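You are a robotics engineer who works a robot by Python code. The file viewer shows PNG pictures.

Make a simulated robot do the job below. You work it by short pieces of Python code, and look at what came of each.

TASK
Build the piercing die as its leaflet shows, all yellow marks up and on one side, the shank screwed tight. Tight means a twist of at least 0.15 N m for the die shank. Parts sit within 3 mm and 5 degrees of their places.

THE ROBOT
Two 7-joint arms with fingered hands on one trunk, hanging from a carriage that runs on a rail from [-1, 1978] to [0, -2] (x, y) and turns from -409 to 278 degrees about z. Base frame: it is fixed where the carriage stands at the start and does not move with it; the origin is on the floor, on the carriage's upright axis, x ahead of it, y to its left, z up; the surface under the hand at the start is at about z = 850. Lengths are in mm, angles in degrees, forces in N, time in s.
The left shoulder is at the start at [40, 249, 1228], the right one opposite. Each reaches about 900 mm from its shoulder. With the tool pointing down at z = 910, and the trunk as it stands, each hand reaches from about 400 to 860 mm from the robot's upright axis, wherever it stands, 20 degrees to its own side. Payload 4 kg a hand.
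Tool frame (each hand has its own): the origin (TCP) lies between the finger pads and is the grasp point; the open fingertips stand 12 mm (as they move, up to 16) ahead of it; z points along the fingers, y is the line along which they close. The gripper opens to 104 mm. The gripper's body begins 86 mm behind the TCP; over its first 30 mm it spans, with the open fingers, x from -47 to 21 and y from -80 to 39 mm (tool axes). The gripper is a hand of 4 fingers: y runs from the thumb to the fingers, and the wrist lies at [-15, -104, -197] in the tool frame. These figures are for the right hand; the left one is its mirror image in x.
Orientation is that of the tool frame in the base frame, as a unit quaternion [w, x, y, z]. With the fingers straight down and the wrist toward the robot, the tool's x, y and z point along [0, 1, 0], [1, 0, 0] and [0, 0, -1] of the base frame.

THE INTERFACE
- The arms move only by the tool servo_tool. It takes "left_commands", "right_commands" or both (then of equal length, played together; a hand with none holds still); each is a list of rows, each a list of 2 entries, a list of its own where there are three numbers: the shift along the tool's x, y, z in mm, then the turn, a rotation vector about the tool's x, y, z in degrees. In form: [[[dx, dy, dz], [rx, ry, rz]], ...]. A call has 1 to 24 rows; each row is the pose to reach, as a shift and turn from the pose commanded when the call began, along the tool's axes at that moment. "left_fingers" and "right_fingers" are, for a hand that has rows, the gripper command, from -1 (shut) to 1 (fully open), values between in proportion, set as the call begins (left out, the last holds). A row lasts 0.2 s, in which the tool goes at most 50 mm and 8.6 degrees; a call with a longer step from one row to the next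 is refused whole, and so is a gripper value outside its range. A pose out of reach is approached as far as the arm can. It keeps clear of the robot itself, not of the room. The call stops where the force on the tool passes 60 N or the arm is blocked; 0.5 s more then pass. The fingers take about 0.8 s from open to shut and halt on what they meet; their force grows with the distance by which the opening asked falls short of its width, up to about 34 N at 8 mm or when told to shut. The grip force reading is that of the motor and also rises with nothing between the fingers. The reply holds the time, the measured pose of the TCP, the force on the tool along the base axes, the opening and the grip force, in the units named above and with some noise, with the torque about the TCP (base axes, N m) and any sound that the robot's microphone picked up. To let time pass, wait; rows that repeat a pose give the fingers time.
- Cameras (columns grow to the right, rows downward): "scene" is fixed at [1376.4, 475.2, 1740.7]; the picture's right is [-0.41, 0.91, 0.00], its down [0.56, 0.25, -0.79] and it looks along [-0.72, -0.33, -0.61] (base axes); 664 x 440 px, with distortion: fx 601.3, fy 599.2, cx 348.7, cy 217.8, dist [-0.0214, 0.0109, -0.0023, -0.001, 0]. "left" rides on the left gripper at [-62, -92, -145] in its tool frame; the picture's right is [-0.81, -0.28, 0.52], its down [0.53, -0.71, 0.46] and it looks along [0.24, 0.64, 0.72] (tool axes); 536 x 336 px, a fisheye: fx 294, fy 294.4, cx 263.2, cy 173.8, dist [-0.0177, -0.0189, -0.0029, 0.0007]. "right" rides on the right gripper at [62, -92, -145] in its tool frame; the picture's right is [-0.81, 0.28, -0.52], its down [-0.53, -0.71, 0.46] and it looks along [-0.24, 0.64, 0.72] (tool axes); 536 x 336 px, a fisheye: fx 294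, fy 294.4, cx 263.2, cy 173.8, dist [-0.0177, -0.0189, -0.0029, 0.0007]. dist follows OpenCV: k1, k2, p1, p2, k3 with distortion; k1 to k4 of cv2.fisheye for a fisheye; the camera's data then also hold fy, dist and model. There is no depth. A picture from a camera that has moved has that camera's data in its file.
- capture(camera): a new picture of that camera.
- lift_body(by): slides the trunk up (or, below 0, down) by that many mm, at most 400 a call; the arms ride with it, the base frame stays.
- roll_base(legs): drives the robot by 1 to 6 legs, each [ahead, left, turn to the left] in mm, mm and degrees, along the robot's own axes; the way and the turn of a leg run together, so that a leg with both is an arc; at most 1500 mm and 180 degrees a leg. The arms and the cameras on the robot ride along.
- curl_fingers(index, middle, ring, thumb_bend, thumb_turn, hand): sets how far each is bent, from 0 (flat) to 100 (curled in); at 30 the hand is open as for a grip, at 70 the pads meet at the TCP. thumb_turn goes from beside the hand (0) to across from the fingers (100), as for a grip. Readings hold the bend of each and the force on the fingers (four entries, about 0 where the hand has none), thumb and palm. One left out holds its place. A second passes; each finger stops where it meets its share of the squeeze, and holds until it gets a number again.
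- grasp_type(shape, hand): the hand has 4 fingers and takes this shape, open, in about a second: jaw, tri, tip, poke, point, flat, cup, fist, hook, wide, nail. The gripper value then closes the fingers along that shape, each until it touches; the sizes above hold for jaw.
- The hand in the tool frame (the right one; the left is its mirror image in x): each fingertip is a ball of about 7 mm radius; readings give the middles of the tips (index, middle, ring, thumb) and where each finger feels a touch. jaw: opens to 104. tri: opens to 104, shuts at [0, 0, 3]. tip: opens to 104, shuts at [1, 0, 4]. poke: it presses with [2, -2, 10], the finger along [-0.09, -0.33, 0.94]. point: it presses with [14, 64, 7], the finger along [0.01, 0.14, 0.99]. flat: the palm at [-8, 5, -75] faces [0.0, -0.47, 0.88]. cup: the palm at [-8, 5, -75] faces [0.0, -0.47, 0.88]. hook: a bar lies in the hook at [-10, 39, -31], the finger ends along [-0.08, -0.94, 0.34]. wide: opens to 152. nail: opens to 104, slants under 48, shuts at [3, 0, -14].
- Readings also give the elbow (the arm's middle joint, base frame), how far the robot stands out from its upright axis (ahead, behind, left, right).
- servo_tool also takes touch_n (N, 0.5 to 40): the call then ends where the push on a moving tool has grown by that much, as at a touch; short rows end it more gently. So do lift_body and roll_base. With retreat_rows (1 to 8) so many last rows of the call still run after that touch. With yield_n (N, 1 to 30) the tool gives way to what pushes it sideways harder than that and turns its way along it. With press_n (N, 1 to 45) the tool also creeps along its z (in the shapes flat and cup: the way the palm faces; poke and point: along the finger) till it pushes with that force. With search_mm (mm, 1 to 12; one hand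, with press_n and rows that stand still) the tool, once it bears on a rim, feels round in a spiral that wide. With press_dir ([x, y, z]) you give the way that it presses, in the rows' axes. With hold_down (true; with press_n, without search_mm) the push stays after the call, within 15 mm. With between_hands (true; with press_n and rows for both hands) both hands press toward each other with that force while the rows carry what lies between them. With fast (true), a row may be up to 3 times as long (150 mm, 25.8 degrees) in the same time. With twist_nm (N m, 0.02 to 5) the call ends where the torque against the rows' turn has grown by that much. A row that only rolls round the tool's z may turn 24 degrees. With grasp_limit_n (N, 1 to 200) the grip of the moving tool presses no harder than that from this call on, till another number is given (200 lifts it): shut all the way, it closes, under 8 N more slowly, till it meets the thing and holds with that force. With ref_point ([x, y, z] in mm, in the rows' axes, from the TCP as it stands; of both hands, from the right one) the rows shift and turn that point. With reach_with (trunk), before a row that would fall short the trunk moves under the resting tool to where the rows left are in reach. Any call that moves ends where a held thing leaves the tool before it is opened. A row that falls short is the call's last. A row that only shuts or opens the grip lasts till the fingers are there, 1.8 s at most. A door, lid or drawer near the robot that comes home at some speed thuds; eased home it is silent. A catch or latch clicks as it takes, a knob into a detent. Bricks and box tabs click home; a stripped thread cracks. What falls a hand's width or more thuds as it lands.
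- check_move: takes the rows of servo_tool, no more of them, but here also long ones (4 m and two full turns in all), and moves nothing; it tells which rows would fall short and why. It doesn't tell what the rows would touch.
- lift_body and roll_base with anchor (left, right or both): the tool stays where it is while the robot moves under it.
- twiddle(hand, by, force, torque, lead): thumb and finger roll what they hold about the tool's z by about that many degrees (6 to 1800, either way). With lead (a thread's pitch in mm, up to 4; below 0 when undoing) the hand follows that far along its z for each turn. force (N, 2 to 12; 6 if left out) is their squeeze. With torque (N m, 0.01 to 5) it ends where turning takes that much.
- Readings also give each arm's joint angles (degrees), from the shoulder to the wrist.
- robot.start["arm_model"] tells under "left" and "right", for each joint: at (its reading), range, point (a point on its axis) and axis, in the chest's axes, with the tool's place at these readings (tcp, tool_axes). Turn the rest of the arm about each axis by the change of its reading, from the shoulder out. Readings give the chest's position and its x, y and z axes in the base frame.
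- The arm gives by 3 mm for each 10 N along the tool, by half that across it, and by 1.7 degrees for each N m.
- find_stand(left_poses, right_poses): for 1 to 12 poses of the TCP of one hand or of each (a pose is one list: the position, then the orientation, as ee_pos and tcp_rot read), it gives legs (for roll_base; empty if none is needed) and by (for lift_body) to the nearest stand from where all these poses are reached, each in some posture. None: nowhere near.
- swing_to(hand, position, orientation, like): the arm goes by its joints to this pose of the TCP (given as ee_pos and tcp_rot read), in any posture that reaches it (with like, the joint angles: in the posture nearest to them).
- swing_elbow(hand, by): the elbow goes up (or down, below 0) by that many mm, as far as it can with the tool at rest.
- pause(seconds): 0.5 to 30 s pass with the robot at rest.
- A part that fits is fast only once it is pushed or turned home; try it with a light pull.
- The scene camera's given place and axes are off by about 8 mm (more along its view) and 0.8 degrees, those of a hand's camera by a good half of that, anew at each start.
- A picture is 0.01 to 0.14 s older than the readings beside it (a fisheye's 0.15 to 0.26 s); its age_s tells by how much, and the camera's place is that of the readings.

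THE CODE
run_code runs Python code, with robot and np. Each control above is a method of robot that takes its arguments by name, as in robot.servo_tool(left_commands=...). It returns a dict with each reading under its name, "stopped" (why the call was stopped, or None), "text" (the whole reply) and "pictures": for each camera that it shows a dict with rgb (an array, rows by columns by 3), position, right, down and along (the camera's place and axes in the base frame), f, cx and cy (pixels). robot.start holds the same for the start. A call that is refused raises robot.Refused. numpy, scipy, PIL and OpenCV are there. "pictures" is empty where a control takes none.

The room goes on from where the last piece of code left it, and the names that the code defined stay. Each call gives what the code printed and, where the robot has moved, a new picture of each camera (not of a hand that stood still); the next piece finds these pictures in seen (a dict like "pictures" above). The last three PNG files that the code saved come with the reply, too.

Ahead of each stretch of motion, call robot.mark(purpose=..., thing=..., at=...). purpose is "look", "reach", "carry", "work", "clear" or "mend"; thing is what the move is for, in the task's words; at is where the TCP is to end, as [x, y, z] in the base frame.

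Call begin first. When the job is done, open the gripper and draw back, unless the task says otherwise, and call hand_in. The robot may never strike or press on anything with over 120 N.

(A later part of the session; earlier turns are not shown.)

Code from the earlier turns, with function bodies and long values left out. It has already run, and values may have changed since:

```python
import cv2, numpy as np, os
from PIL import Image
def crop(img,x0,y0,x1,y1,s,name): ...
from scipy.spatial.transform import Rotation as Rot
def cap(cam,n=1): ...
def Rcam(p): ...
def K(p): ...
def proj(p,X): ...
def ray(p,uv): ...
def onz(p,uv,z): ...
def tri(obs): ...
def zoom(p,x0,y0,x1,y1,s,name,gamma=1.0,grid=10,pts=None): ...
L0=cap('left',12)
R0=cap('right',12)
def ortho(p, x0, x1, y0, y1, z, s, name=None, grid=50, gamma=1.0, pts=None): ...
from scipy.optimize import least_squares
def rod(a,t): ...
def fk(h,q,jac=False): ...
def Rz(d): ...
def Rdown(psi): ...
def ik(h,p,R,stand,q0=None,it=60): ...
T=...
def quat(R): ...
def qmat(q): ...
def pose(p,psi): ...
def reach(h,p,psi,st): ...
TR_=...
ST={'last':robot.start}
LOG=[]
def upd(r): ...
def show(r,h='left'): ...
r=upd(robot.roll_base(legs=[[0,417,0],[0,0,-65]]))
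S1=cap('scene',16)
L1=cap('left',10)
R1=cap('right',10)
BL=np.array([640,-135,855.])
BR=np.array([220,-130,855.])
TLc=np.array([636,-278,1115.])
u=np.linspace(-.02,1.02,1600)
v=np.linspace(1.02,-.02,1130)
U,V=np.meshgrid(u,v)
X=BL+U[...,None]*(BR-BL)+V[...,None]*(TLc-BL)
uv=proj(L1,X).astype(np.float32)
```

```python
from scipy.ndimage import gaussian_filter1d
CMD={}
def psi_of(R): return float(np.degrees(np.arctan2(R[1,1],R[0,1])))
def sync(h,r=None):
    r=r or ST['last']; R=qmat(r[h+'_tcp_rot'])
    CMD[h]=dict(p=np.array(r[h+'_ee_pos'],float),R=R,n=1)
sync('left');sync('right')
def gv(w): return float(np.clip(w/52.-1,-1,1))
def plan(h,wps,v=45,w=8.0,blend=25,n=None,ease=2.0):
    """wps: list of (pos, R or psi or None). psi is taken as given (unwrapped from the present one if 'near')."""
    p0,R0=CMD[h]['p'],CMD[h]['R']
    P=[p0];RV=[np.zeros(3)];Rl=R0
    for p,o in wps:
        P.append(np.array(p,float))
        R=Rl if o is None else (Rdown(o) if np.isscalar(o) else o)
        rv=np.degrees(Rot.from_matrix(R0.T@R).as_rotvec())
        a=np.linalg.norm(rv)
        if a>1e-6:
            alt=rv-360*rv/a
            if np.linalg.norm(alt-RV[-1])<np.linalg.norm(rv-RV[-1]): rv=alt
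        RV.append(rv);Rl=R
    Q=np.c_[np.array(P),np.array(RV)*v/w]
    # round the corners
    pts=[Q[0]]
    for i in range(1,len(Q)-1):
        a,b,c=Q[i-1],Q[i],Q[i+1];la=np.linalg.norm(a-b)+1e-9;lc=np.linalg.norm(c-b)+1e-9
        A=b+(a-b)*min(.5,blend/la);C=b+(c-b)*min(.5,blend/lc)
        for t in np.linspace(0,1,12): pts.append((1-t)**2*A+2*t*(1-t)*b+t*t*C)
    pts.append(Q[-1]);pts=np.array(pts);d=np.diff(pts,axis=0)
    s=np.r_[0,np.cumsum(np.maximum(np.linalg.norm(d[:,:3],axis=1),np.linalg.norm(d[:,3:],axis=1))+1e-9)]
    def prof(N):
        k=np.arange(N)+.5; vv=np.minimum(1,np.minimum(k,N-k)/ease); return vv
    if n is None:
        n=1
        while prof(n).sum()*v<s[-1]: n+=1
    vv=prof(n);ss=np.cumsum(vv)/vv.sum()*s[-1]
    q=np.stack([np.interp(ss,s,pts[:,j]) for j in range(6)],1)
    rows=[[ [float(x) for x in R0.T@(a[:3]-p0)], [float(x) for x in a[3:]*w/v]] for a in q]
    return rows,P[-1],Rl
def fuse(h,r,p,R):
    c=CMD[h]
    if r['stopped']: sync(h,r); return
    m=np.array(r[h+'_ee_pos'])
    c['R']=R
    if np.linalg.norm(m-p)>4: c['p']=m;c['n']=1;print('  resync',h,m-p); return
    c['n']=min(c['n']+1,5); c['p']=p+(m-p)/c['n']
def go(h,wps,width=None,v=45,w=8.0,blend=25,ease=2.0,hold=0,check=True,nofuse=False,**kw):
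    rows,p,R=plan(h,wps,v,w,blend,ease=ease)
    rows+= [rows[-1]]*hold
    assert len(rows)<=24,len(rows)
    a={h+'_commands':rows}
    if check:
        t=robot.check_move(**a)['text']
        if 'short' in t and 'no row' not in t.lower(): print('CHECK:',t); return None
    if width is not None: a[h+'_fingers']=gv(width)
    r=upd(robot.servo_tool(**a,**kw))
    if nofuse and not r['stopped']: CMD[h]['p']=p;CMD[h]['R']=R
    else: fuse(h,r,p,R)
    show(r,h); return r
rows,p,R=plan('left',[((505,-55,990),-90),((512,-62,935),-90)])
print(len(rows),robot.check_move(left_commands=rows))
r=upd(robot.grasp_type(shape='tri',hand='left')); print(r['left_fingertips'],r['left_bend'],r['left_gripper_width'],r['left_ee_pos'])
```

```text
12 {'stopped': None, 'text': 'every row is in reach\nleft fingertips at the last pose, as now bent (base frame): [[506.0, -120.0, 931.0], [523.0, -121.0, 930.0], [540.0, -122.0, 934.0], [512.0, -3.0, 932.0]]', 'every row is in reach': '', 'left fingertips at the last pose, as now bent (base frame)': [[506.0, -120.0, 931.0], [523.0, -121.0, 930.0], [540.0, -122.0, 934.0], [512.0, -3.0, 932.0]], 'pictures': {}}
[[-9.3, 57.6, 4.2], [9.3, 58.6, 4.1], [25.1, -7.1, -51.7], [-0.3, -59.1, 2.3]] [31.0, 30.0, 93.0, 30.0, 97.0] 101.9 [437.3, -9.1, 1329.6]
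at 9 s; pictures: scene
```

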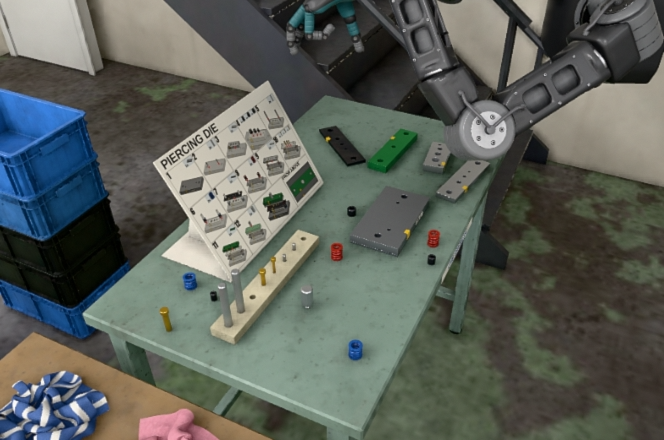

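```python
VIEWS=[]
def view(h,n=6):
    p=cap(h,n); p.pop('all'); p['r']={k:v for k,v in ST['last'].items() if k!='pictures'}; p['h']=h
    if h in CMD: p['cmd']=dict(p=CMD[h]['p'].copy(),R=CMD[h]['R'].copy())
    VIEWS.append(p); return p
for p,h,rr in ((L0,'left',robot.start),(R0,'right',robot.start),(L1,'left',LOG[1]),(R1,'right',LOG[1])):
    p['r']={k:v for k,v in rr.items() if k!='pictures'};p['h']=h;VIEWS.append(p)
r=go('left',[((505,-55,990),-90),((512,-62,930),-90)],width=40)
print(r['left_fingertips'],r['left_joint angles'],r['chest position'],r['left_elbow'])
L2=view('left'); print(L2['position'],CMD['left']['p'])
zoom(L2,0,0,536,336,2.5,'a.png',grid=50)
zoom(L2,200,140,400,336,6,'b.png',grid=10);
```

```text
t=11.4 stop: None | left [511.8 -62.7 927.6] psi -90.1 zax [-0.   -0.23] F [0.2, -0.2, -0.5] T [0.0, 0.02, -0.02] w 38.8 g 0.0
[[-9.3, 26.9, 3.9], [9.0, 27.1, 4.2], [24.8, -7.2, -55.6], [0.7, -28.0, 2.1]] [32.1, 30.1, -30.9, 72.1, 46.6, -53.5, -11.9] [-0.3, 413.2, 1378.8] [452.5, 386.3, 1150.0]
[ 450.    29.6 1070.2] [511.9  -62.35 928.8 ]
at 11 s; pictures: scene, left, a.png, b.png
```

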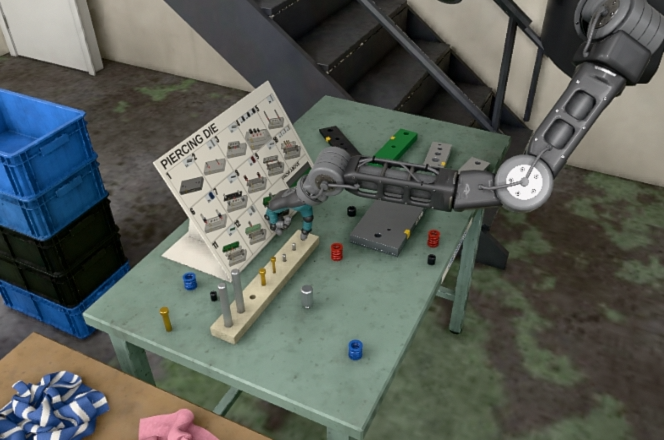

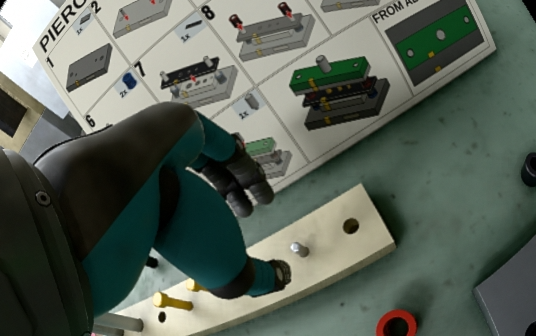

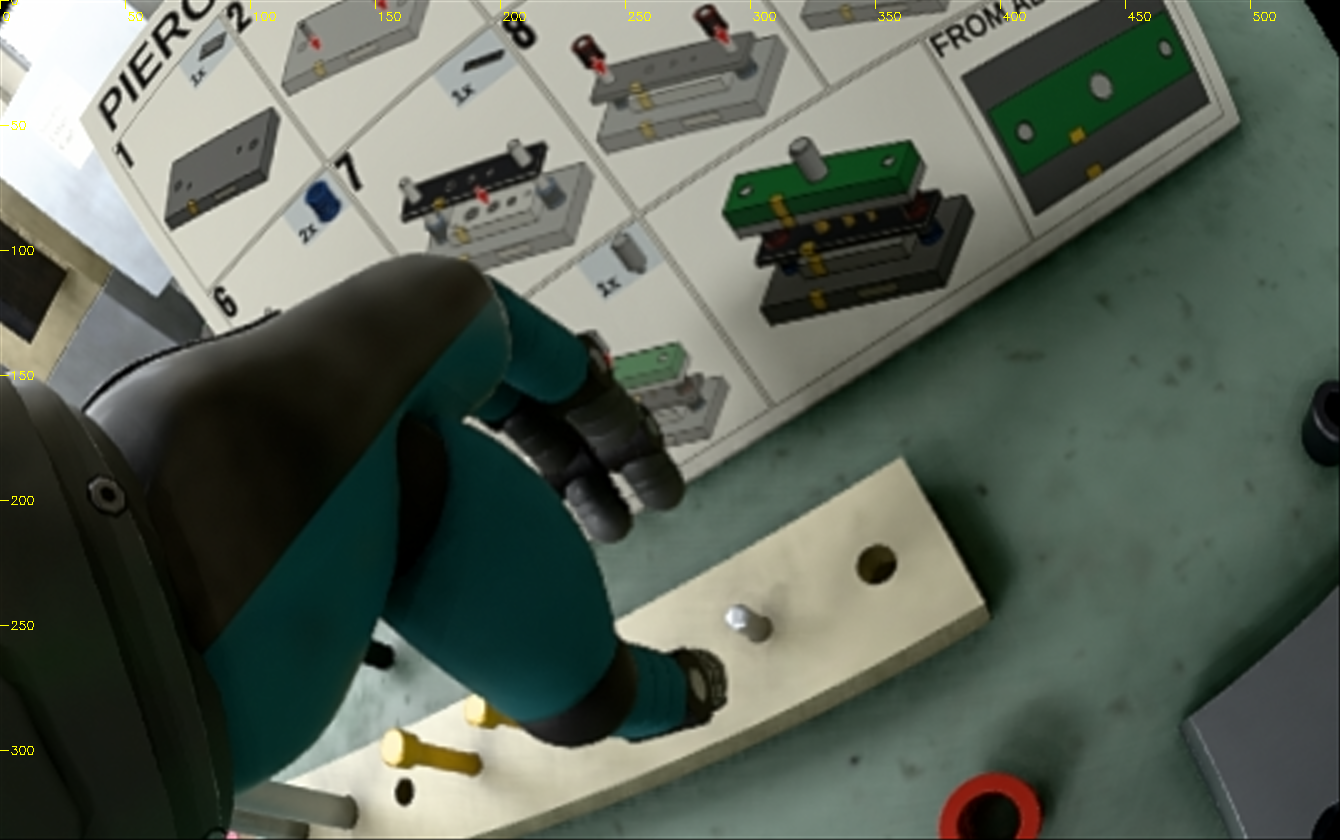

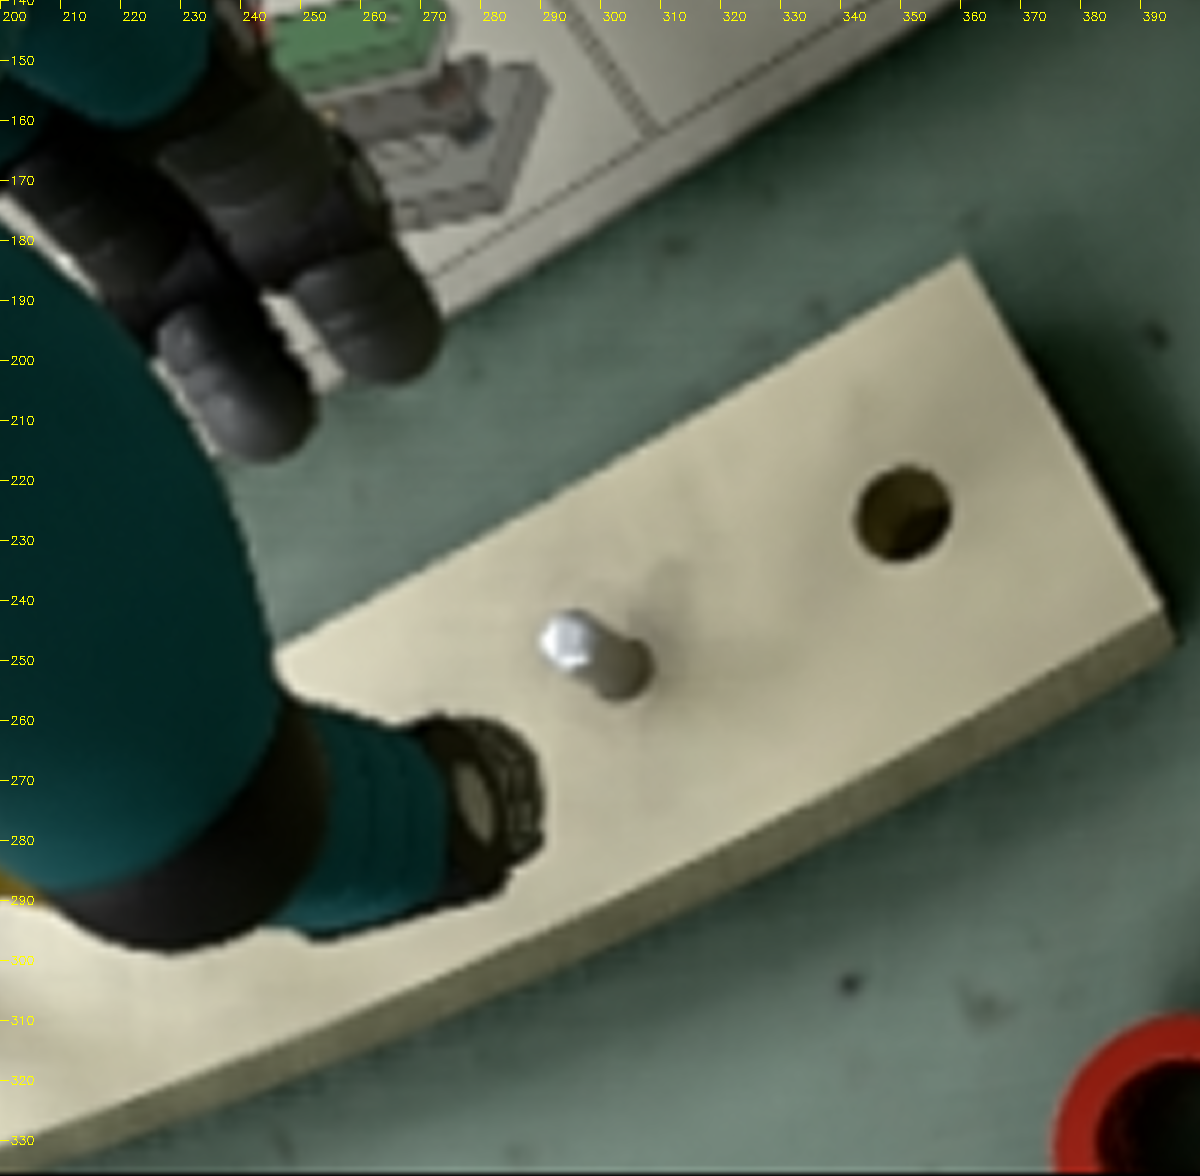

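```python
MNOM={}
for h in ('left','right'):
    Ms=[Rcam(v)@qmat(v['r'][h+'_tcp_rot']) for v in VIEWS if v['h']==h]
    u_,s_,vt_=np.linalg.svd(np.mean(Ms,0)); MNOM[h]=dict(M=u_@vt_,t=np.array([-62. if h=='left' else 62.,-91.6,-144.3]))
    print(h,[np.round(np.degrees(Rot.from_matrix(m.T@MNOM[h]['M']).as_rotvec()),3) for m in Ms])
def toolpose(v):
    h=v['h'];R1=Rcam(v).T@MNOM[h]['M'];R2=qmat(v['r'][h+'_tcp_rot'])
    u_,s_,vt_=np.linalg.svd(.6*R1+.4*R2);R=u_@vt_
    p=.5*(v['position']-R@MNOM[h]['t'])+.5*np.array(v['r'][h+'_ee_pos'])
    return p,R
MOUNT={'left':np.zeros(6),'right':np.zeros(6),'scene':np.zeros(6)}
def rv(d): return Rot.from_rotvec(np.radians(d)).as_matrix()
def mk(v,pos,Rc):
    q=dict(v);q['position']=pos;q['right'],q['down'],q['along']=Rc;return q
def tool(v,d=None):
    if 'tp' not in v: v['tp']=toolpose(v)
    p,R=v['tp']; d=v.get('d',np.zeros(6)) if d is None else d
    return p+d[:3],rv(d[3:])@R
def cam(v,m=None,d=None):
    if v['model']!='fisheye':
        m=MOUNT['scene'] if m is None else m
        return mk(v,v['position']+m[:3],Rcam(v)@rv(m[3:]).T)
    h=v['h'];m=MOUNT[h] if m is None else m
    p,R=tool(v,d)
    return mk(v,p+R@(MNOM[h]['t']+m[:3]),MNOM[h]['M']@rv(m[3:]).T@R.T)
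def tcam(v,m=None):
    h=v['h'];m=MOUNT[h] if m is None else m
    return mk(v,MNOM[h]['t']+m[:3],MNOM[h]['M']@rv(m[3:]).T)
def sphere(c,C,r):
    d=np.array(C)-c['position'];d/=np.linalg.norm(d);a=np.cross(d,[1,0,0]);a/=np.linalg.norm(a);b=np.cross(d,a)
    t=np.linspace(0,2*np.pi,48,endpoint=False)[:,None]
    return proj(c,np.array(C)+r*(np.cos(t)*a+np.sin(t)*b))
def circ(c,C,r,n=48):
    t=np.linspace(0,2*np.pi,n,endpoint=False)
    return proj(c,np.array(C)+r*np.c_[np.cos(t),np.sin(t),0*t])
tc=tcam(L2)
zoom(L2,210,160,330,300,8,'a.png',gamma=0.7,pts=np.vstack([sphere(tc,C,7) for C in L2['r']['left_fingertips']]))
def hp(v,x0,x1,y0,y1,z,s):
    c=cam(v)
    xs=x1-np.arange(int((x1-x0)*s))/s; ys=y1-np.arange(int((y1-y0)*s))/s
    Y,X=np.meshgrid(ys,xs); uv=proj(c,np.stack([X,Y,np.full_like(X,z)],-1)).astype(np.float32)
    im=cv2.remap(v['rgbf'],uv[...,0],uv[...,1],cv2.INTER_CUBIC)
    g=np.log(np.maximum(im[...,1],5))
    return im,cv2.GaussianBlur(g,(0,0),1.2*s)-cv2.GaussianBlur(g,(0,0),7*s)
ims=[np.clip(128+hp(v,200,860,-150,270,850,1.)[1]*900,0,255).astype(np.uint8) for v in (S1,L0,L1,L2,R0,R1)]
Image.fromarray(np.vstack([np.hstack(ims[:3]),np.hstack(ims[3:])])).save('b.png')
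```

```text
left [array([ 0.01, -0.03,  0.03]), array([-0.05, -0.04, -0.01]), array([ 0.03,  0.07, -0.03])]
right [array([0.01, 0.02, 0.03]), array([-0.01, -0.02, -0.03])]
at 11 s; pictures: a.png, b.png
```

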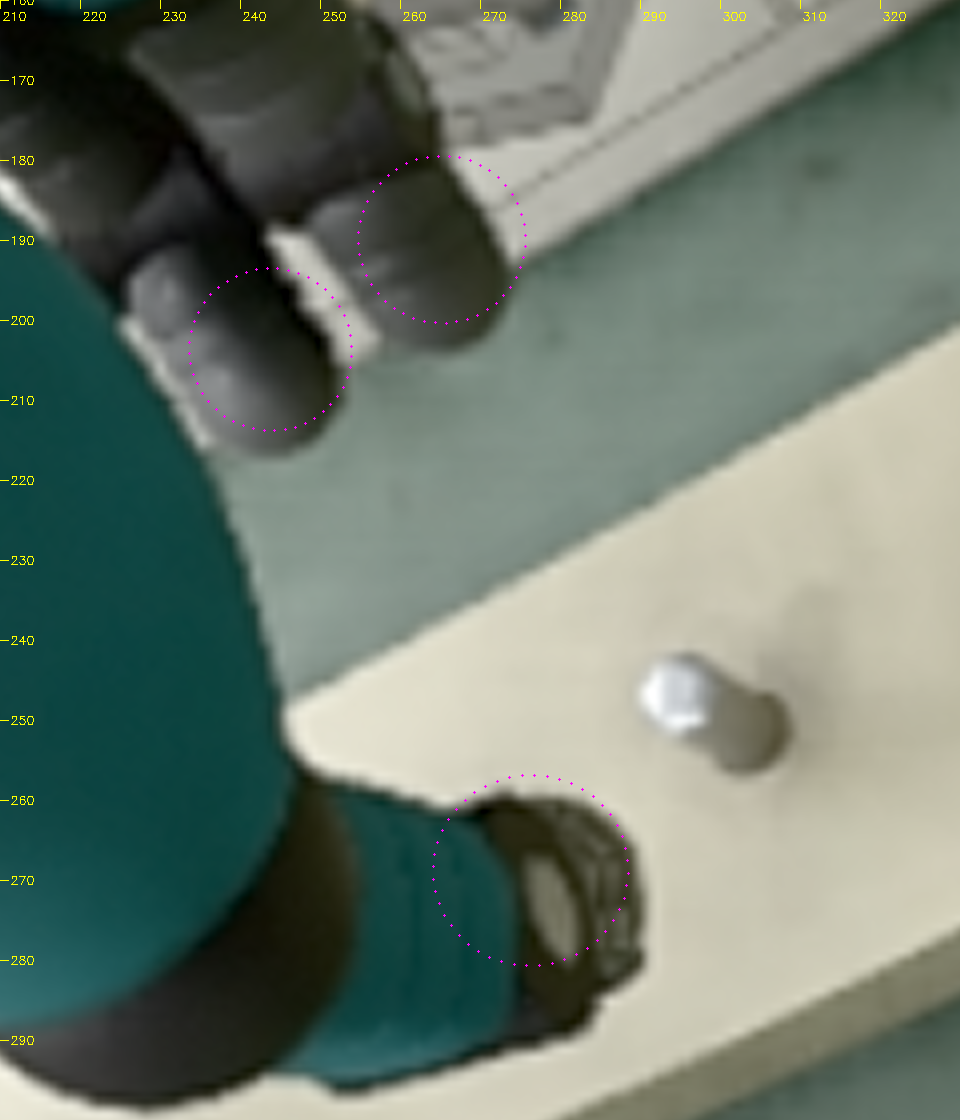

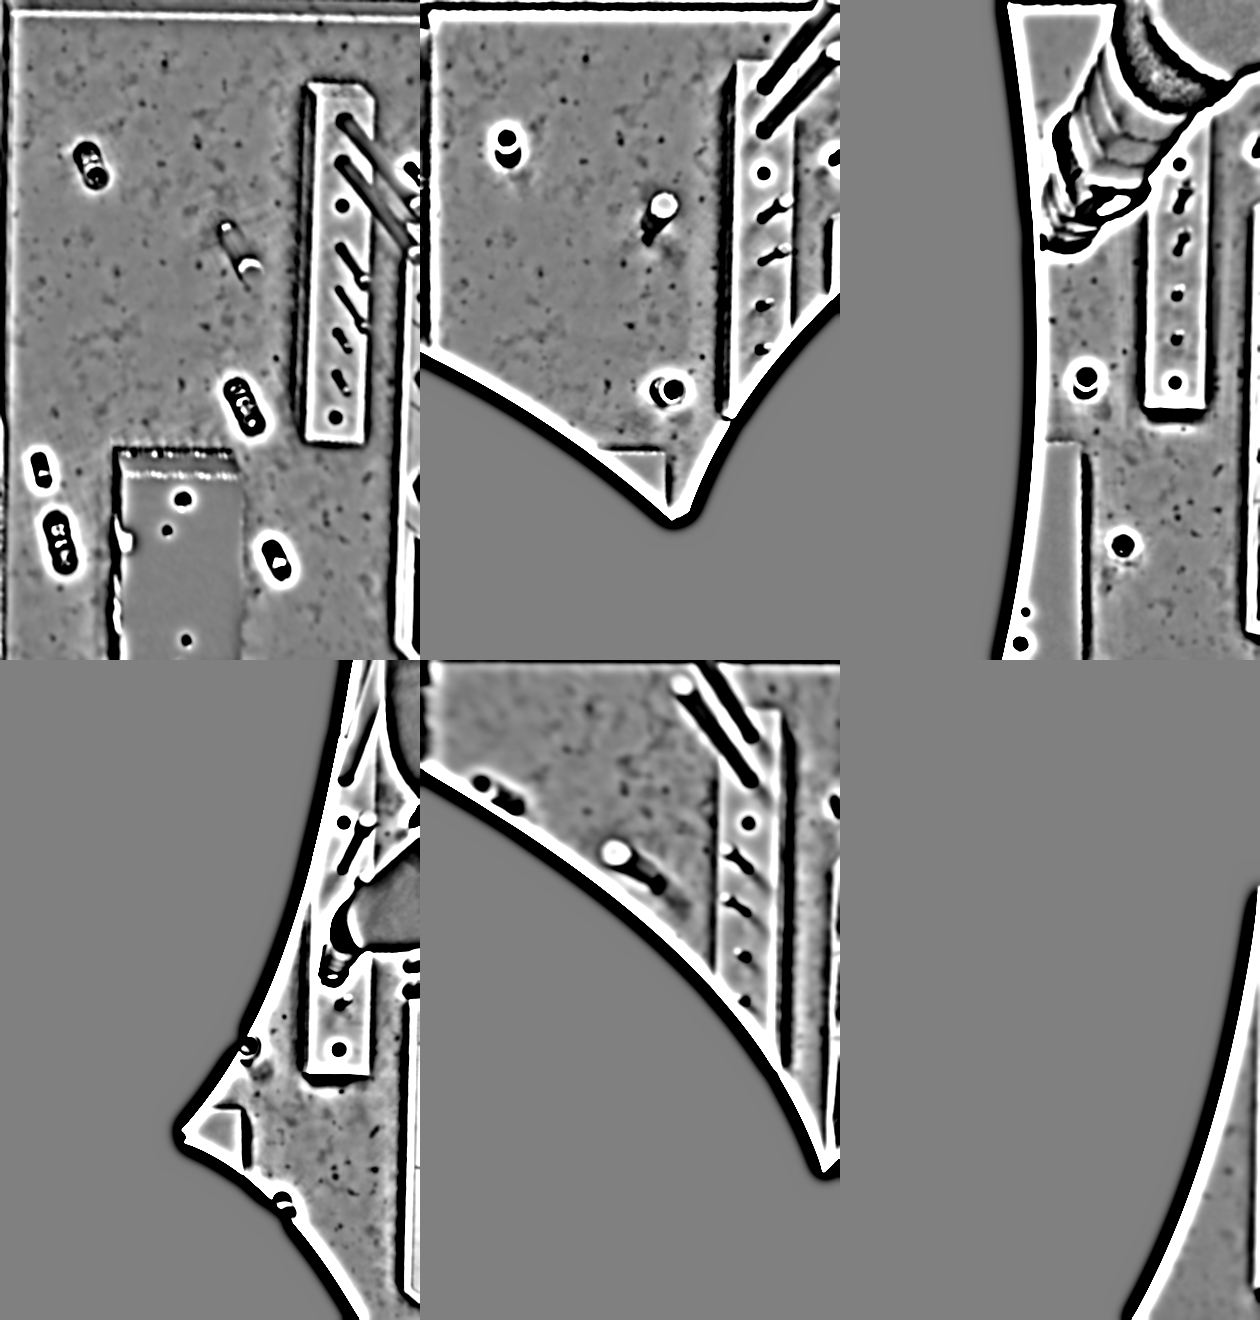

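```python
ZT=[850.]
X0,X1,Y0,Y1=-230,845,-350,255
def tabmap(v,s=1.):
    c=cam(v)
    xs=X1-np.arange(int((X1-X0)*s))/s; ys=Y1-np.arange(int((Y1-Y0)*s))/s
    Y,X=np.meshgrid(ys,xs); W=np.stack([X,Y,np.full_like(X,ZT[0])],-1)
    uv=proj(c,W).astype(np.float32)
    img=v['rgbf']; H_,W_=img.shape[:2]
    b=cv2.GaussianBlur(img,(0,0),0.7)+1
    lr=np.log(b[...,0]/b[...,1]);lb=np.log(b[...,2]/b[...,1]);lg=np.log(b[...,1])
    gm=np.hypot(cv2.Sobel(lg,cv2.CV_32F,1,0)/8,cv2.Sobel(lg,cv2.CV_32F,0,1)/8)
    m=((lr<-0.08)&(lr>-0.5)&(lb<-0.035)&(lb>-0.3)&(b[...,1]>35)).astype(np.uint8)
    m=cv2.morphologyEx(m,cv2.MORPH_CLOSE,np.ones((3,3),np.uint8))
    m=cv2.erode(m,np.ones((5,5),np.uint8));m[:2]=0;m[-2:]=0;m[:,:2]=0;m[:,-2:]=0
    M=cv2.remap(m,uv[...,0],uv[...,1],cv2.INTER_NEAREST).astype(np.float32)
    d=W-c['position'];dist=np.linalg.norm(d,axis=-1)
    if v['model']=='fisheye': M*=((dist**2/np.abs(d[...,2])/294)<3.5)&((d@np.array(c['along']))/dist>0.45)
    g=np.log(np.maximum(cv2.remap(cv2.GaussianBlur(img[...,1],(0,0),0.5),uv[...,0],uv[...,1],cv2.INTER_CUBIC),5))
    nb=lambda sg: cv2.GaussianBlur(g*M,(0,0),sg*s)/(cv2.GaussianBlur(M,(0,0),sg*s)+1e-6)
    return np.clip((nb(1.4)-nb(4.5)),-.06,.06)*M,M,c
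def match(v,ref,rad=12,hw=16,thr=0.72):
    A,MA,ca=ref;B,MB,cb=tabmap(v);out=[]
    for i in range(hw+rad,A.shape[0]-hw-rad,18):
        for j in range(hw+rad,A.shape[1]-hw-rad,18):
            if MB[i-hw:i+hw+1,j-hw:j+hw+1].mean()<0.9 or MA[i-hw:i+hw+1,j-hw:j+hw+1].mean()<0.75: continue
            t=B[i-hw:i+hw+1,j-hw:j+hw+1]
            n=cv2.matchTemplate(A[i-hw-rad:i+hw+rad+1,j-hw-rad:j+hw+rad+1],t,cv2.TM_CCOEFF_NORMED)
            a,b=np.unravel_index(n.argmax(),n.shape)
            if n[a,b]<thr or min(a,b)<1 or max(a,b)>2*rad-1: continue
            g=np.array([n[a+1,b]-n[a-1,b],n[a,b+1]-n[a,b-1]])/2
            xy=(n[a+1,b+1]+n[a-1,b-1]-n[a+1,b-1]-n[a-1,b+1])/4
            Hs=np.array([[n[a+1,b]+n[a-1,b]-2*n[a,b],xy],[xy,n[a,b+1]+n[a,b-1]-2*n[a,b]]])
            if np.linalg.eigvalsh(Hs).max()>-0.035: continue
            o=-np.linalg.solve(Hs,g)
            wgt=t**2;ci=(wgt.sum(1)*np.arange(-hw,hw+1)).sum()/wgt.sum();cj=(wgt.sum(0)*np.arange(-hw,hw+1)).sum()/wgt.sum()
            pb=np.array([X1-i-ci,Y1-j-cj,ZT[0]]);pa=pb-[a-rad+o[0],b-rad+o[1],0]
            out.append(np.r_[proj(ca,pa),proj(cb,pb),pa[:2]-pb[:2]])
    return np.array(out).reshape(-1,6)
REF=tabmap(S1)
for k,v in enumerate(VIEWS):
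    v['m']=match(v,REF,rad=22); print(k,v['h'],len(v['m']),np.median(v['m'][:,4:],0) if len(v['m']) else '',np.std(v['m'][:,4:],0) if len(v['m']) else '')
def blob(v,uv,r,sign=-1,ch=None):
    g=v['rgbf'].mean(2) if ch is None else v['rgbf'][...,ch]
    uv=np.array(uv,float)
    yy,xx=np.mgrid[0:g.shape[0],0:g.shape[1]]
    for it in range(4):
        d=np.hypot(xx-uv[0],yy-uv[1]);ring=(d>r)&(d<r+2);ins=d<=r
        bg=np.median(g[ring]);w=sign*(g[ins]-bg);w=np.clip(w-0.1*w.max(),0,0.4*w.max())
        uv=np.array([(w*xx[ins]).sum(),(w*yy[ins]).sum()])/w.sum()
    return uv
PTS={}
PTS['rackA']=[(S1,blob(S1,(303,238.4),4)),(L1,blob(L1,proj(L1,(473,-61,870)),4)),(L2,blob(L2,(350.5,225.5),11))]
PTS['rackB']=[(S1,blob(S1,(252.4,296.6),4.5)),(L0,blob(L0,(471.6,141.5),5)),(L1,blob(L1,proj(L1,(685,-65,870)),4)),(L2,blob(L2,(161.6,317),7)),(R0,blob(R0,(71.5,133.4),5.5))]
PTS['pilB']=[(S1,blob(S1,proj(S1,(216,98,870)),4)),(L1,blob(L1,proj(L1,(221,88,870)),5))]
PTS['dowB']=[(S1,blob(S1,proj(S1,(246,92.5,870)),2.5)),(L1,blob(L1,proj(L1,(251.5,84,870)),3))]
for k,o in PTS.items(): print(k,[np.round(u,1) for _,u in o],tri([(cam(v),u) for v,u in o]))
```

```text
0 left 194 [-1.77  3.19] [2.76 1.62]
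1 right 22 [-13.86   6.71] [1.51 1.57]
2 left 91 [-5.36 11.91] [3.06 3.06]
3 right 0  
4 left 26 [-6.71  8.76] [1.37 0.71]
rackA [array([302.9, 238.3]), array([365.9, 272.2]), array([350.5, 225.6])] (array([469.43, -55.79, 875.66]), [2.53, 2.29, 2.39])
rackB [array([252.1, 296.7]), array([471.7, 141.6]), array([276.8, 275. ]), array([161.6, 316.7]), array([ 71.7, 133.5])] (array([678.88, -63.62, 872.29]), [4.07, 1.07, 1.81, 3.86, 4.59])
pilB [array([403.6, 196.4]), array([485.5, 328.8])] (array([218.24,  93.71, 869.5 ]), [2.04, 2.2])
dowB [array([397.3, 202.5]), array([471.5, 329.5])] (array([249.42,  88.8 , 870.23]), [2.06, 2.24])
at 11 s; pictures: none, as the robot has not moved
```

```python
TIPS=[(L2,np.array(L2['r']['left_fingertips'][0]),(263.5,193.5)),(L2,np.array(L2['r']['left_fingertips'][1]),(242.7,207))]
EXTRA=[]
def onz2(c,uv,z): return onz(c,uv,z).reshape(-1,3)
def triX(obs):
    A=np.zeros((3,3));b=np.zeros(3)
    for p,uv in obs:
        d=ray(p,uv)[0];M=(np.eye(3)-np.outer(d,d));A+=M;b+=M@p['position']
    X=np.linalg.solve(A,b);A=np.zeros((3,3));b=np.zeros(3)
    for p,uv in obs:
        d=ray(p,uv)[0];w=(p['f']/np.linalg.norm(X-p['position']))**2;M=w*(np.eye(3)-np.outer(d,d));A+=M;b+=M@p['position']
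    return np.linalg.solve(A,b)
def BA(verbose=True,vs=None):
    vs=vs or [v for v in VIEWS if len(v.get('m',[]))>=4 or any(o is v for ob in PTS.values() for o,_ in ob)]
    x0=np.r_[MOUNT['left'],MOUNT['right'],MOUNT['scene'],ZT[0]-850,np.concatenate([v.get('d',np.zeros(6)) for v in vs])]
    def res(x,parts=False):
        M={'left':x[0:6],'right':x[6:12],'scene':x[12:18]};zt=850+x[18]
        cs=cam(S1,M['scene']);C={id(v):cam(v,M[v['h']],x[19+6*k:25+6*k]) for k,v in enumerate(vs)}
        out=[M['left']/[3,3,3,.35,.35,.35],M['right']/[3,3,3,.35,.35,.35],M['scene']/[7,7,7,.6,.6,.6],[x[18]/4],(x[19:].reshape(-1,6)/[.6,.6,.7,.06,.06,.06]).ravel()]
        pp=[]
        for v in vs:
            m=v.get('m',[])
            if len(m)<4: continue
            e=(onz2(cs,m[:,:2],zt)-onz2(C[id(v)],m[:,2:4],zt))[:,:2];pp.append((len(m),np.round(np.median(np.abs(e)),2)))
            e=e/0.6; e=e/np.sqrt(1+(e**2).sum(1,keepdims=True)/4)
            out.append(e.ravel())
        for k,o in PTS.items():
            ob=[(C[id(v)] if v['model']=='fisheye' else cs,u) for v,u in o];X=triX(ob)
            e=np.array([proj(c,X)-u for c,u in ob]);out.append(e.ravel()/0.25)
            if parts: print(k,X,np.round(np.linalg.norm(e,axis=1),2))
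        for v,Cc,u in TIPS:
            e=proj(tcam(v,M[v['h']]),Cc)-u;out.append(e/1.5)
            if parts: print('tip',e)
        for f in EXTRA: out.append(np.atleast_1d(f(M,zt,C,cs)))
        if parts: print(pp)
        return np.concatenate(out)
    s=least_squares(res,x0,method='lm' ,x_scale=1.)
    x=s.x;MOUNT['left']=x[:6];MOUNT['right']=x[6:12];MOUNT['scene']=x[12:18];ZT[0]=850+x[18]
    for k,v in enumerate(vs): v['d']=x[19+6*k:25+6*k]
    sd=np.sqrt(np.diag(np.linalg.inv(s.jac.T@s.jac)))
    if verbose:
        res(x,True)
        print('left',x[:6],sd[:6]);print('right',x[6:12],sd[6:12]);print('scene',x[12:18],sd[12:18]);print('zt',ZT[0],sd[18]);print(x[19:].reshape(-1,6))
BA(False)
REF=tabmap(S1)
for k,v in enumerate(VIEWS): v['m']=match(v,REF,rad=5 if v['h']=='left' else 10,thr=0.65)
BA()
c=cam(L2)
zoom(L2,280,232,320,268,24,'a.png',grid=5);
```

```text
rackA [468.09 -64.76 865.39] [0.18 0.32 0.13]
rackB [679.9  -69.23 864.99] [0.17 0.14 0.2  0.19 0.09]
pilB [215.2   87.08 868.32] [0.12 0.09]
dowB [246.28  82.12 868.21] [0.09 0.07]
tip [0.3  0.09]
tip [-0.56  0.34]
[(225, np.float64(0.15)), (33, np.float64(0.23)), (96, np.float64(0.21)), (35, np.float64(0.29)), (37, np.float64(0.22))]
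left [-0.07  3.35 -0.2   0.32 -0.44  0.17] [0.52 0.63 1.04 0.07 0.05 0.14]
right [-2.18 -3.09  0.06  0.46 -0.22 -0.25] [1.32 1.67 1.32 0.15 0.1  0.14]
scene [17.04  3.37 18.93  0.48 -0.02  0.72] [2.27 2.44 1.65 0.03 0.03 0.13]
zt 843.5067287517936 1.4965820220721138
[[ 0.39  0.15 -1.85  0.05  0.04  0.02]
 [-0.23  0.08 -0.4  -0.02  0.01  0.02]
 [-0.6  -0.27 -0.54 -0.03  0.02 -0.03]
 [-0.1  -0.16  0.4   0.   -0.01 -0.01]
 [ 0.42  0.18  2.4  -0.01  0.04  0.01]]
at 11 s; pictures: a.png
```

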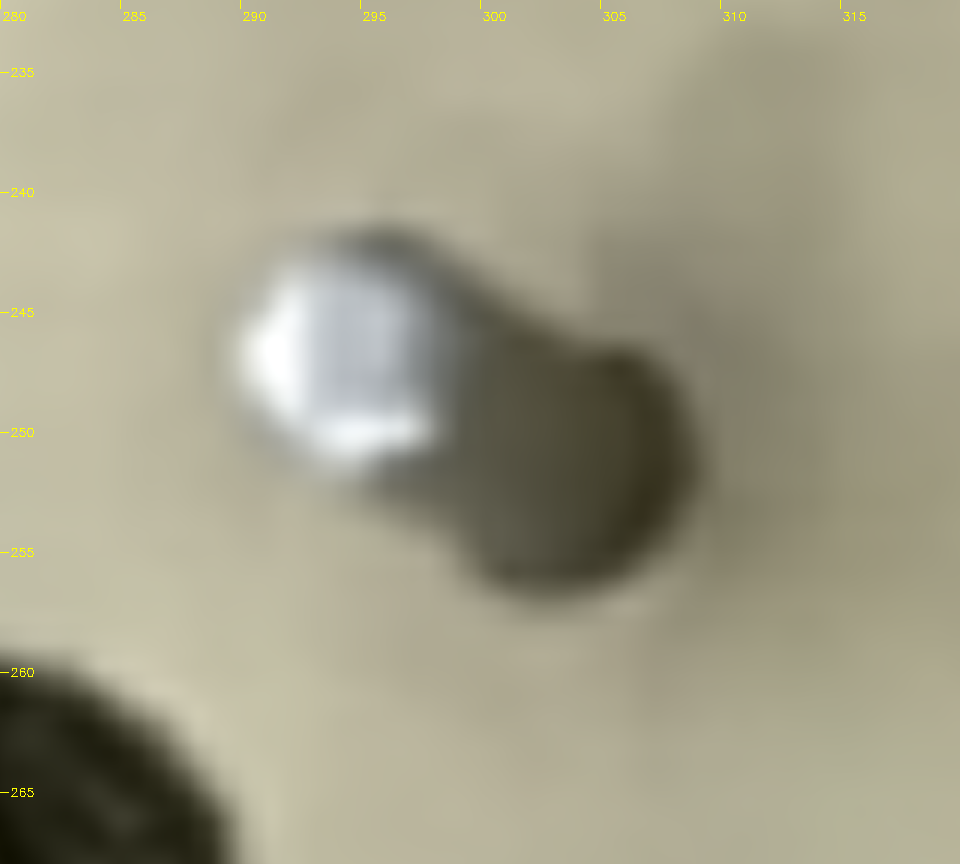

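```python
for k in MOUNT: MOUNT[k]=np.r_[MOUNT[k][:6],0,0,0]
def mk(v,pos,Rc,m=None):
    q=dict(v);q['position']=pos;q['right'],q['down'],q['along']=Rc
    if m is not None:
        q['f']=v['f']*(1+m[6]/100);q['fy']=v['fy']*(1+m[6]/100);q['cx']=v['cx']+m[7];q['cy']=v['cy']+m[8]
    return q
def cam(v,m=None,d=None):
    if v['model']!='fisheye':
        m=MOUNT['scene'] if m is None else m
        return mk(v,v['position']+m[:3],Rcam(v)@rv(m[3:6]).T,m)
    h=v['h'];m=MOUNT[h] if m is None else m
    p,R=tool(v,d)
    return mk(v,p+R@(MNOM[h]['t']+m[:3]),MNOM[h]['M']@rv(m[3:6]).T@R.T,m)
def tcam(v,m=None):
    h=v['h'];m=MOUNT[h] if m is None else m
    return mk(v,MNOM[h]['t']+m[:3],MNOM[h]['M']@rv(m[3:6]).T,m)
PRI={'hand':[3,3,3,.35,.35,.35,.7,1,1],'scene':[9,9,9,.6,.6,.6,1,1,1],'zt':4,'view':[.6,.6,.7,.06,.06,.06]}
def BA(verbose=True,vs=None):
    vs=vs or [v for v in VIEWS if len(v.get('m',[]))>=4 or any(o is v for ob in PTS.values() for o,_ in ob)]
    x0=np.r_[MOUNT['left'],MOUNT['right'],MOUNT['scene'],ZT[0]-850,np.concatenate([v.get('d',np.zeros(6)) for v in vs])]
    def res(x,parts=False):
        M={'left':x[0:9],'right':x[9:18],'scene':x[18:27]};zt=850+x[27]
        cs=cam(S1,M['scene']);C={id(v):cam(v,M[v['h']],x[28+6*k:34+6*k]) for k,v in enumerate(vs)}
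        out=[M['left']/PRI['hand'],M['right']/PRI['hand'],M['scene']/PRI['scene'],[x[27]/PRI['zt']],(x[28:].reshape(-1,6)/PRI['view']).ravel()]
        pp=[]
        for v in vs:
            m=v.get('m',[])
            if len(m)<4: continue
            e=(onz2(cs,m[:,:2],zt)-onz2(C[id(v)],m[:,2:4],zt))[:,:2];pp.append((len(m),float(np.round(np.median(np.abs(e)),2))))
            e=e/0.6; e=e/np.sqrt(1+(e**2).sum(1,keepdims=True)/4)
            out.append(e.ravel())
        for k,o in PTS.items():
            ob=[(C[id(v)] if v['model']=='fisheye' else cs,u) for v,u in o];X=triX(ob)
            e=np.array([proj(c,X)-u for c,u in ob]);out.append(e.ravel()/0.25)
            if parts: print(k,X,np.round(np.linalg.norm(e,axis=1),2))
        for v,Cc,u in TIPS:
            e=proj(tcam(v,M[v['h']]),Cc)-u;out.append(e/1.5)
            if parts: print('tip',e)
        for f in EXTRA: out.append(np.atleast_1d(f(M,zt,C,cs)))
        if parts: print(pp)
        return np.concatenate(out)
    s=least_squares(res,x0,method='lm' ,x_scale=1.,max_nfev=12*len(x0),ftol=1e-5)
    x=s.x;MOUNT['left']=x[:9];MOUNT['right']=x[9:18];MOUNT['scene']=x[18:27];ZT[0]=850+x[27]
    for k,v in enumerate(vs): v['d']=x[28+6*k:34+6*k]
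    sd=np.sqrt(np.diag(np.linalg.inv(s.jac.T@s.jac)))
    if verbose:
        res(x,True);print('cost',s.cost)
        print('left',x[:9],sd[:9]);print('right',x[9:18],sd[9:18]);print('scene',x[18:27],sd[18:27]);print('zt',ZT[0],sd[27]);print(x[28:].reshape(-1,6))
BA()
for v in VIEWS:
    R=qmat(v['r'][v['h']+'_tcp_rot']); pc=v['position']-R@MNOM[v['h']]['t']
    pf,Rf,_=fk(v['h'],v['r'][v['h']+'_joint angles']); B=np.array(v['r']['chest axes']).T
    print(v['h'],'ee',v['r'][v['h']+'_ee_pos'],'cam',pc,'fk',B@pf+v['r']['chest position'],'BA',tool(v)[0])
```

```text
rackA [468.12 -64.63 865.44] [0.18 0.3  0.12]
rackB [679.75 -69.36 865.03] [0.14 0.13 0.21 0.18 0.08]
pilB [215.34  87.16 868.22] [0.1  0.08]
dowB [246.4   82.21 868.12] [0.08 0.06]
tip [0.51 0.  ]
tip [-0.29  0.24]
[(225, 0.15), (33, 0.23), (96, 0.24), (35, 0.29), (37, 0.21)]
cost 132.4320004851549
left [-0.02  2.62 -1.26  0.34 -0.34  0.14  0.29 -0.73  0.39] [0.58 0.78 1.2  0.1  0.1  0.15 0.17 0.56 0.45]
right [-2.09 -2.86  0.77  0.39 -0.15 -0.24 -0.08 -0.08 -0.53] [1.47 1.77 2.   0.21 0.16 0.16 0.3  0.81 0.75]
scene [16.97  2.56 18.43  0.5  -0.06  0.67  0.02  0.08  0.48] [3.71 3.02 3.1  0.07 0.09 0.15 0.3  0.89 0.97]
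zt 843.4795018555933 1.5399411438493187
[[ 0.38  0.13 -1.78  0.04  0.03  0.01]
 [-0.22  0.05 -0.37 -0.02  0.01  0.02]
 [-0.62 -0.04 -0.21 -0.01  0.02 -0.03]
 [-0.08 -0.15  0.33  0.   -0.01 -0.01]
 [ 0.46 -0.01  2.12 -0.01  0.03  0.02]]
left ee [567.8, 218.8, 1178.3] cam [ 568.02  218.23 1180.14] fk [ 567.77  219.74 1179.11] BA [ 568.29  218.61 1177.42]
right ee [561.5, -318.4, 1143.1] cam [ 562.89 -318.47 1142.5 ] fk [ 561.71 -317.64 1144.16] BA [ 561.96 -318.38 1142.42]
left ee [437.4, -8.9, 1329.7] cam [ 438.17   -8.8  1328.2 ] fk [ 437.08   -9.31 1329.59] BA [ 437.15   -8.93 1328.75]
right ee [-51.9, -230.7, 1293.1] cam [ -51.15 -230.34 1292.1 ] fk [ -52.82 -230.71 1293.68] BA [ -51.6  -230.68 1292.94]
left ee [511.8, -62.7, 927.6] cam [511.82 -62.7  926.27] fk [513.05 -62.98 927.94] BA [512.33 -62.68 929.06]
at 11 s; pictures: none, as the robot has not moved
```

```python
def topz(c,uv,xy):
    r=ray(c,uv)[0];o=c['position'];t=((np.array(xy[:2])-o[:2])@r[:2])/(r[:2]@r[:2]);return o+t*r
def cyl(c,B,H,r,n=36):
    B=np.array(B,float);T_=B+[0,0,H] if np.isscalar(H) else np.array(H,float)
    a=(T_-B)/np.linalg.norm(T_-B);d=B-c['position'];s=np.cross(a,d);s/=np.linalg.norm(s);f=np.cross(s,a)
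    t=np.linspace(0,2*np.pi,n,endpoint=False)[:,None];o=r*(np.cos(t)*s+np.sin(t)*f);l=np.linspace(0,1,max(4,int(np.linalg.norm(T_-B))))[:,None]
    return proj(c,np.vstack([B+o,T_+o,B+l*(T_-B)+r*s,B+l*(T_-B)-r*s]))
c=cam(L2)
b=onz(c,(303.2,251.4),865.3);t=topz(c,(294.9,246.5),b);print(b,t)
pts=np.vstack([cyl(c,b,t[2]-b[2]-.5,4),circ(c,b,4.5)])
a1=zoom(L2,280,232,320,268,16,None,grid=5,pts=pts)
cs=cam(S1);b2=b+[42.4,-.9,0]
pts=np.vstack([cyl(cs,b,t[2]-b[2],4,12),cyl(cs,b2,t[2]-b[2],4,12)])
a2=zoom(S1,272,236,312,272,16,None,grid=5,pts=pts)
c0=cam(L0);pts=np.vstack([cyl(c0,b,t[2]-b[2],4,12),cyl(c0,b2,t[2]-b[2],4,12)])
a3=zoom(L0,496,188,536,224,16,None,grid=5,pts=pts)
a4=zoom(L2,330,208,370,244,16,None,grid=5,pts=circ(c,(468.1,-64.6,865.4),6))
Image.fromarray(np.vstack([np.hstack([a1,a2]),np.hstack([a3,a4])])).save('a.png')
print(tool(L2))
```

```text
[510.64 -65.91 865.3 ] [510.66 -65.9  880.85]
(array([512.33, -62.68, 929.06]), array([[ 1., -0.,  0.],
       [-0., -1., -0.],
       [ 0.,  0., -1.]]))
at 11 s; pictures: a.png
```

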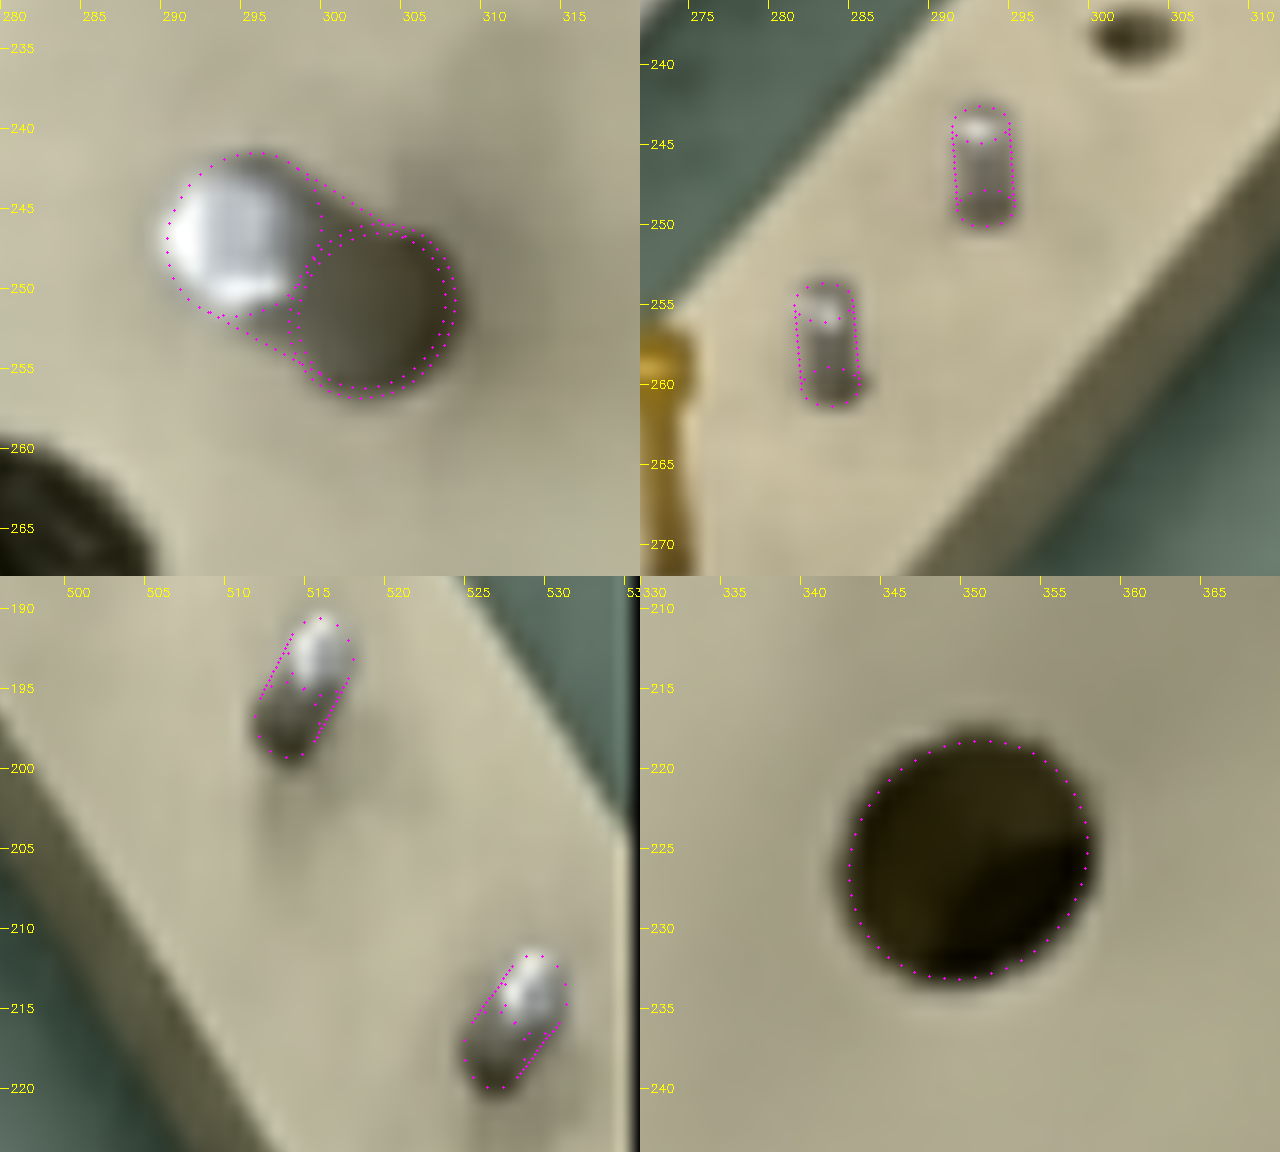

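```python
def locate(v,rad=5,pr=True):
    v['d']=np.zeros(6)
    cs=cam(S1)
    for it in range(2):
        m=v['m']=match(v,REF,rad=rad+(3 if it==0 else 0),thr=0.65)
        if len(m)<4: 
            print('few matches',len(m)); return
        W=onz2(cs,m[:,:2],ZT[0])
        def res(d):
            e=(W-onz2(cam(v,None,d),m[:,2:4],ZT[0]))[:,:2]/0.5;e=e/np.sqrt(1+(e**2).sum(1,keepdims=True)/4)
            return np.r_[e.ravel(),d/[1,1,1,.07,.07,.07]]
        s=least_squares(res,v['d']);v['d']=s.x
    if pr: print('locate n',len(m),'d',s.x,'sd',np.sqrt(np.diag(np.linalg.inv(s.jac.T@s.jac)))[:3],'tool',tool(v)[0],'cmd',CMD[v['h']]['p'])
def adopt(v): CMD[v['h']]['p']=tool(v)[0].copy(); CMD[v['h']]['n']=5
def grip(h,width,limit=None,rows=1,**kw):
    a={h+'_commands':[[[0,0,0],[0,0,0]]]*rows,h+'_fingers':-1. if width is None else gv(width)}
    if limit: a['grasp_limit_n']=limit
    r=upd(robot.servo_tool(**a,**kw))
    if r['stopped']: sync(h,r)
    show(r,h);print('  tips',r[h+'_fingertips'],'ff',r[h+'_finger forces']); return r
adopt(L2)
r=go('left',[((510.6,-63.5,900),-90),((510.6,-63.5,879.3),-90)],width=24,v=20,nofuse=True)
print(r['left_fingertips'])
L3=view('left');locate(L3)
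c=cam(L3);b=np.array([510.64,-65.9,865.3])
zoom(L3,210,180,330,290,9,'a.png',gamma=0.7,pts=np.vstack([cyl(c,b,15.5,4)]));
```

```text
t=12.9 stop: None | left [510.5 -64.9 883.9] psi -90.0 zax [ 0.11 -0.23] F [-0.8, 0.3, 7.0] T [0.1, 0.02, -0.03] w 25.3 g 9.5
[[-8.2, 19.6, 4.5], [9.6, 18.8, 4.4], [24.8, -7.2, -55.6], [-1.1, -18.0, 2.3]]
locate n 31 d [ 1.81 -0.42 -2.85  0.01 -0.07  0.01] sd [0.22 0.27 0.44] tool [512.33 -65.27 881.27] cmd [510.6 -63.5 879.3]
at 13 s; pictures: scene, left, a.png
```

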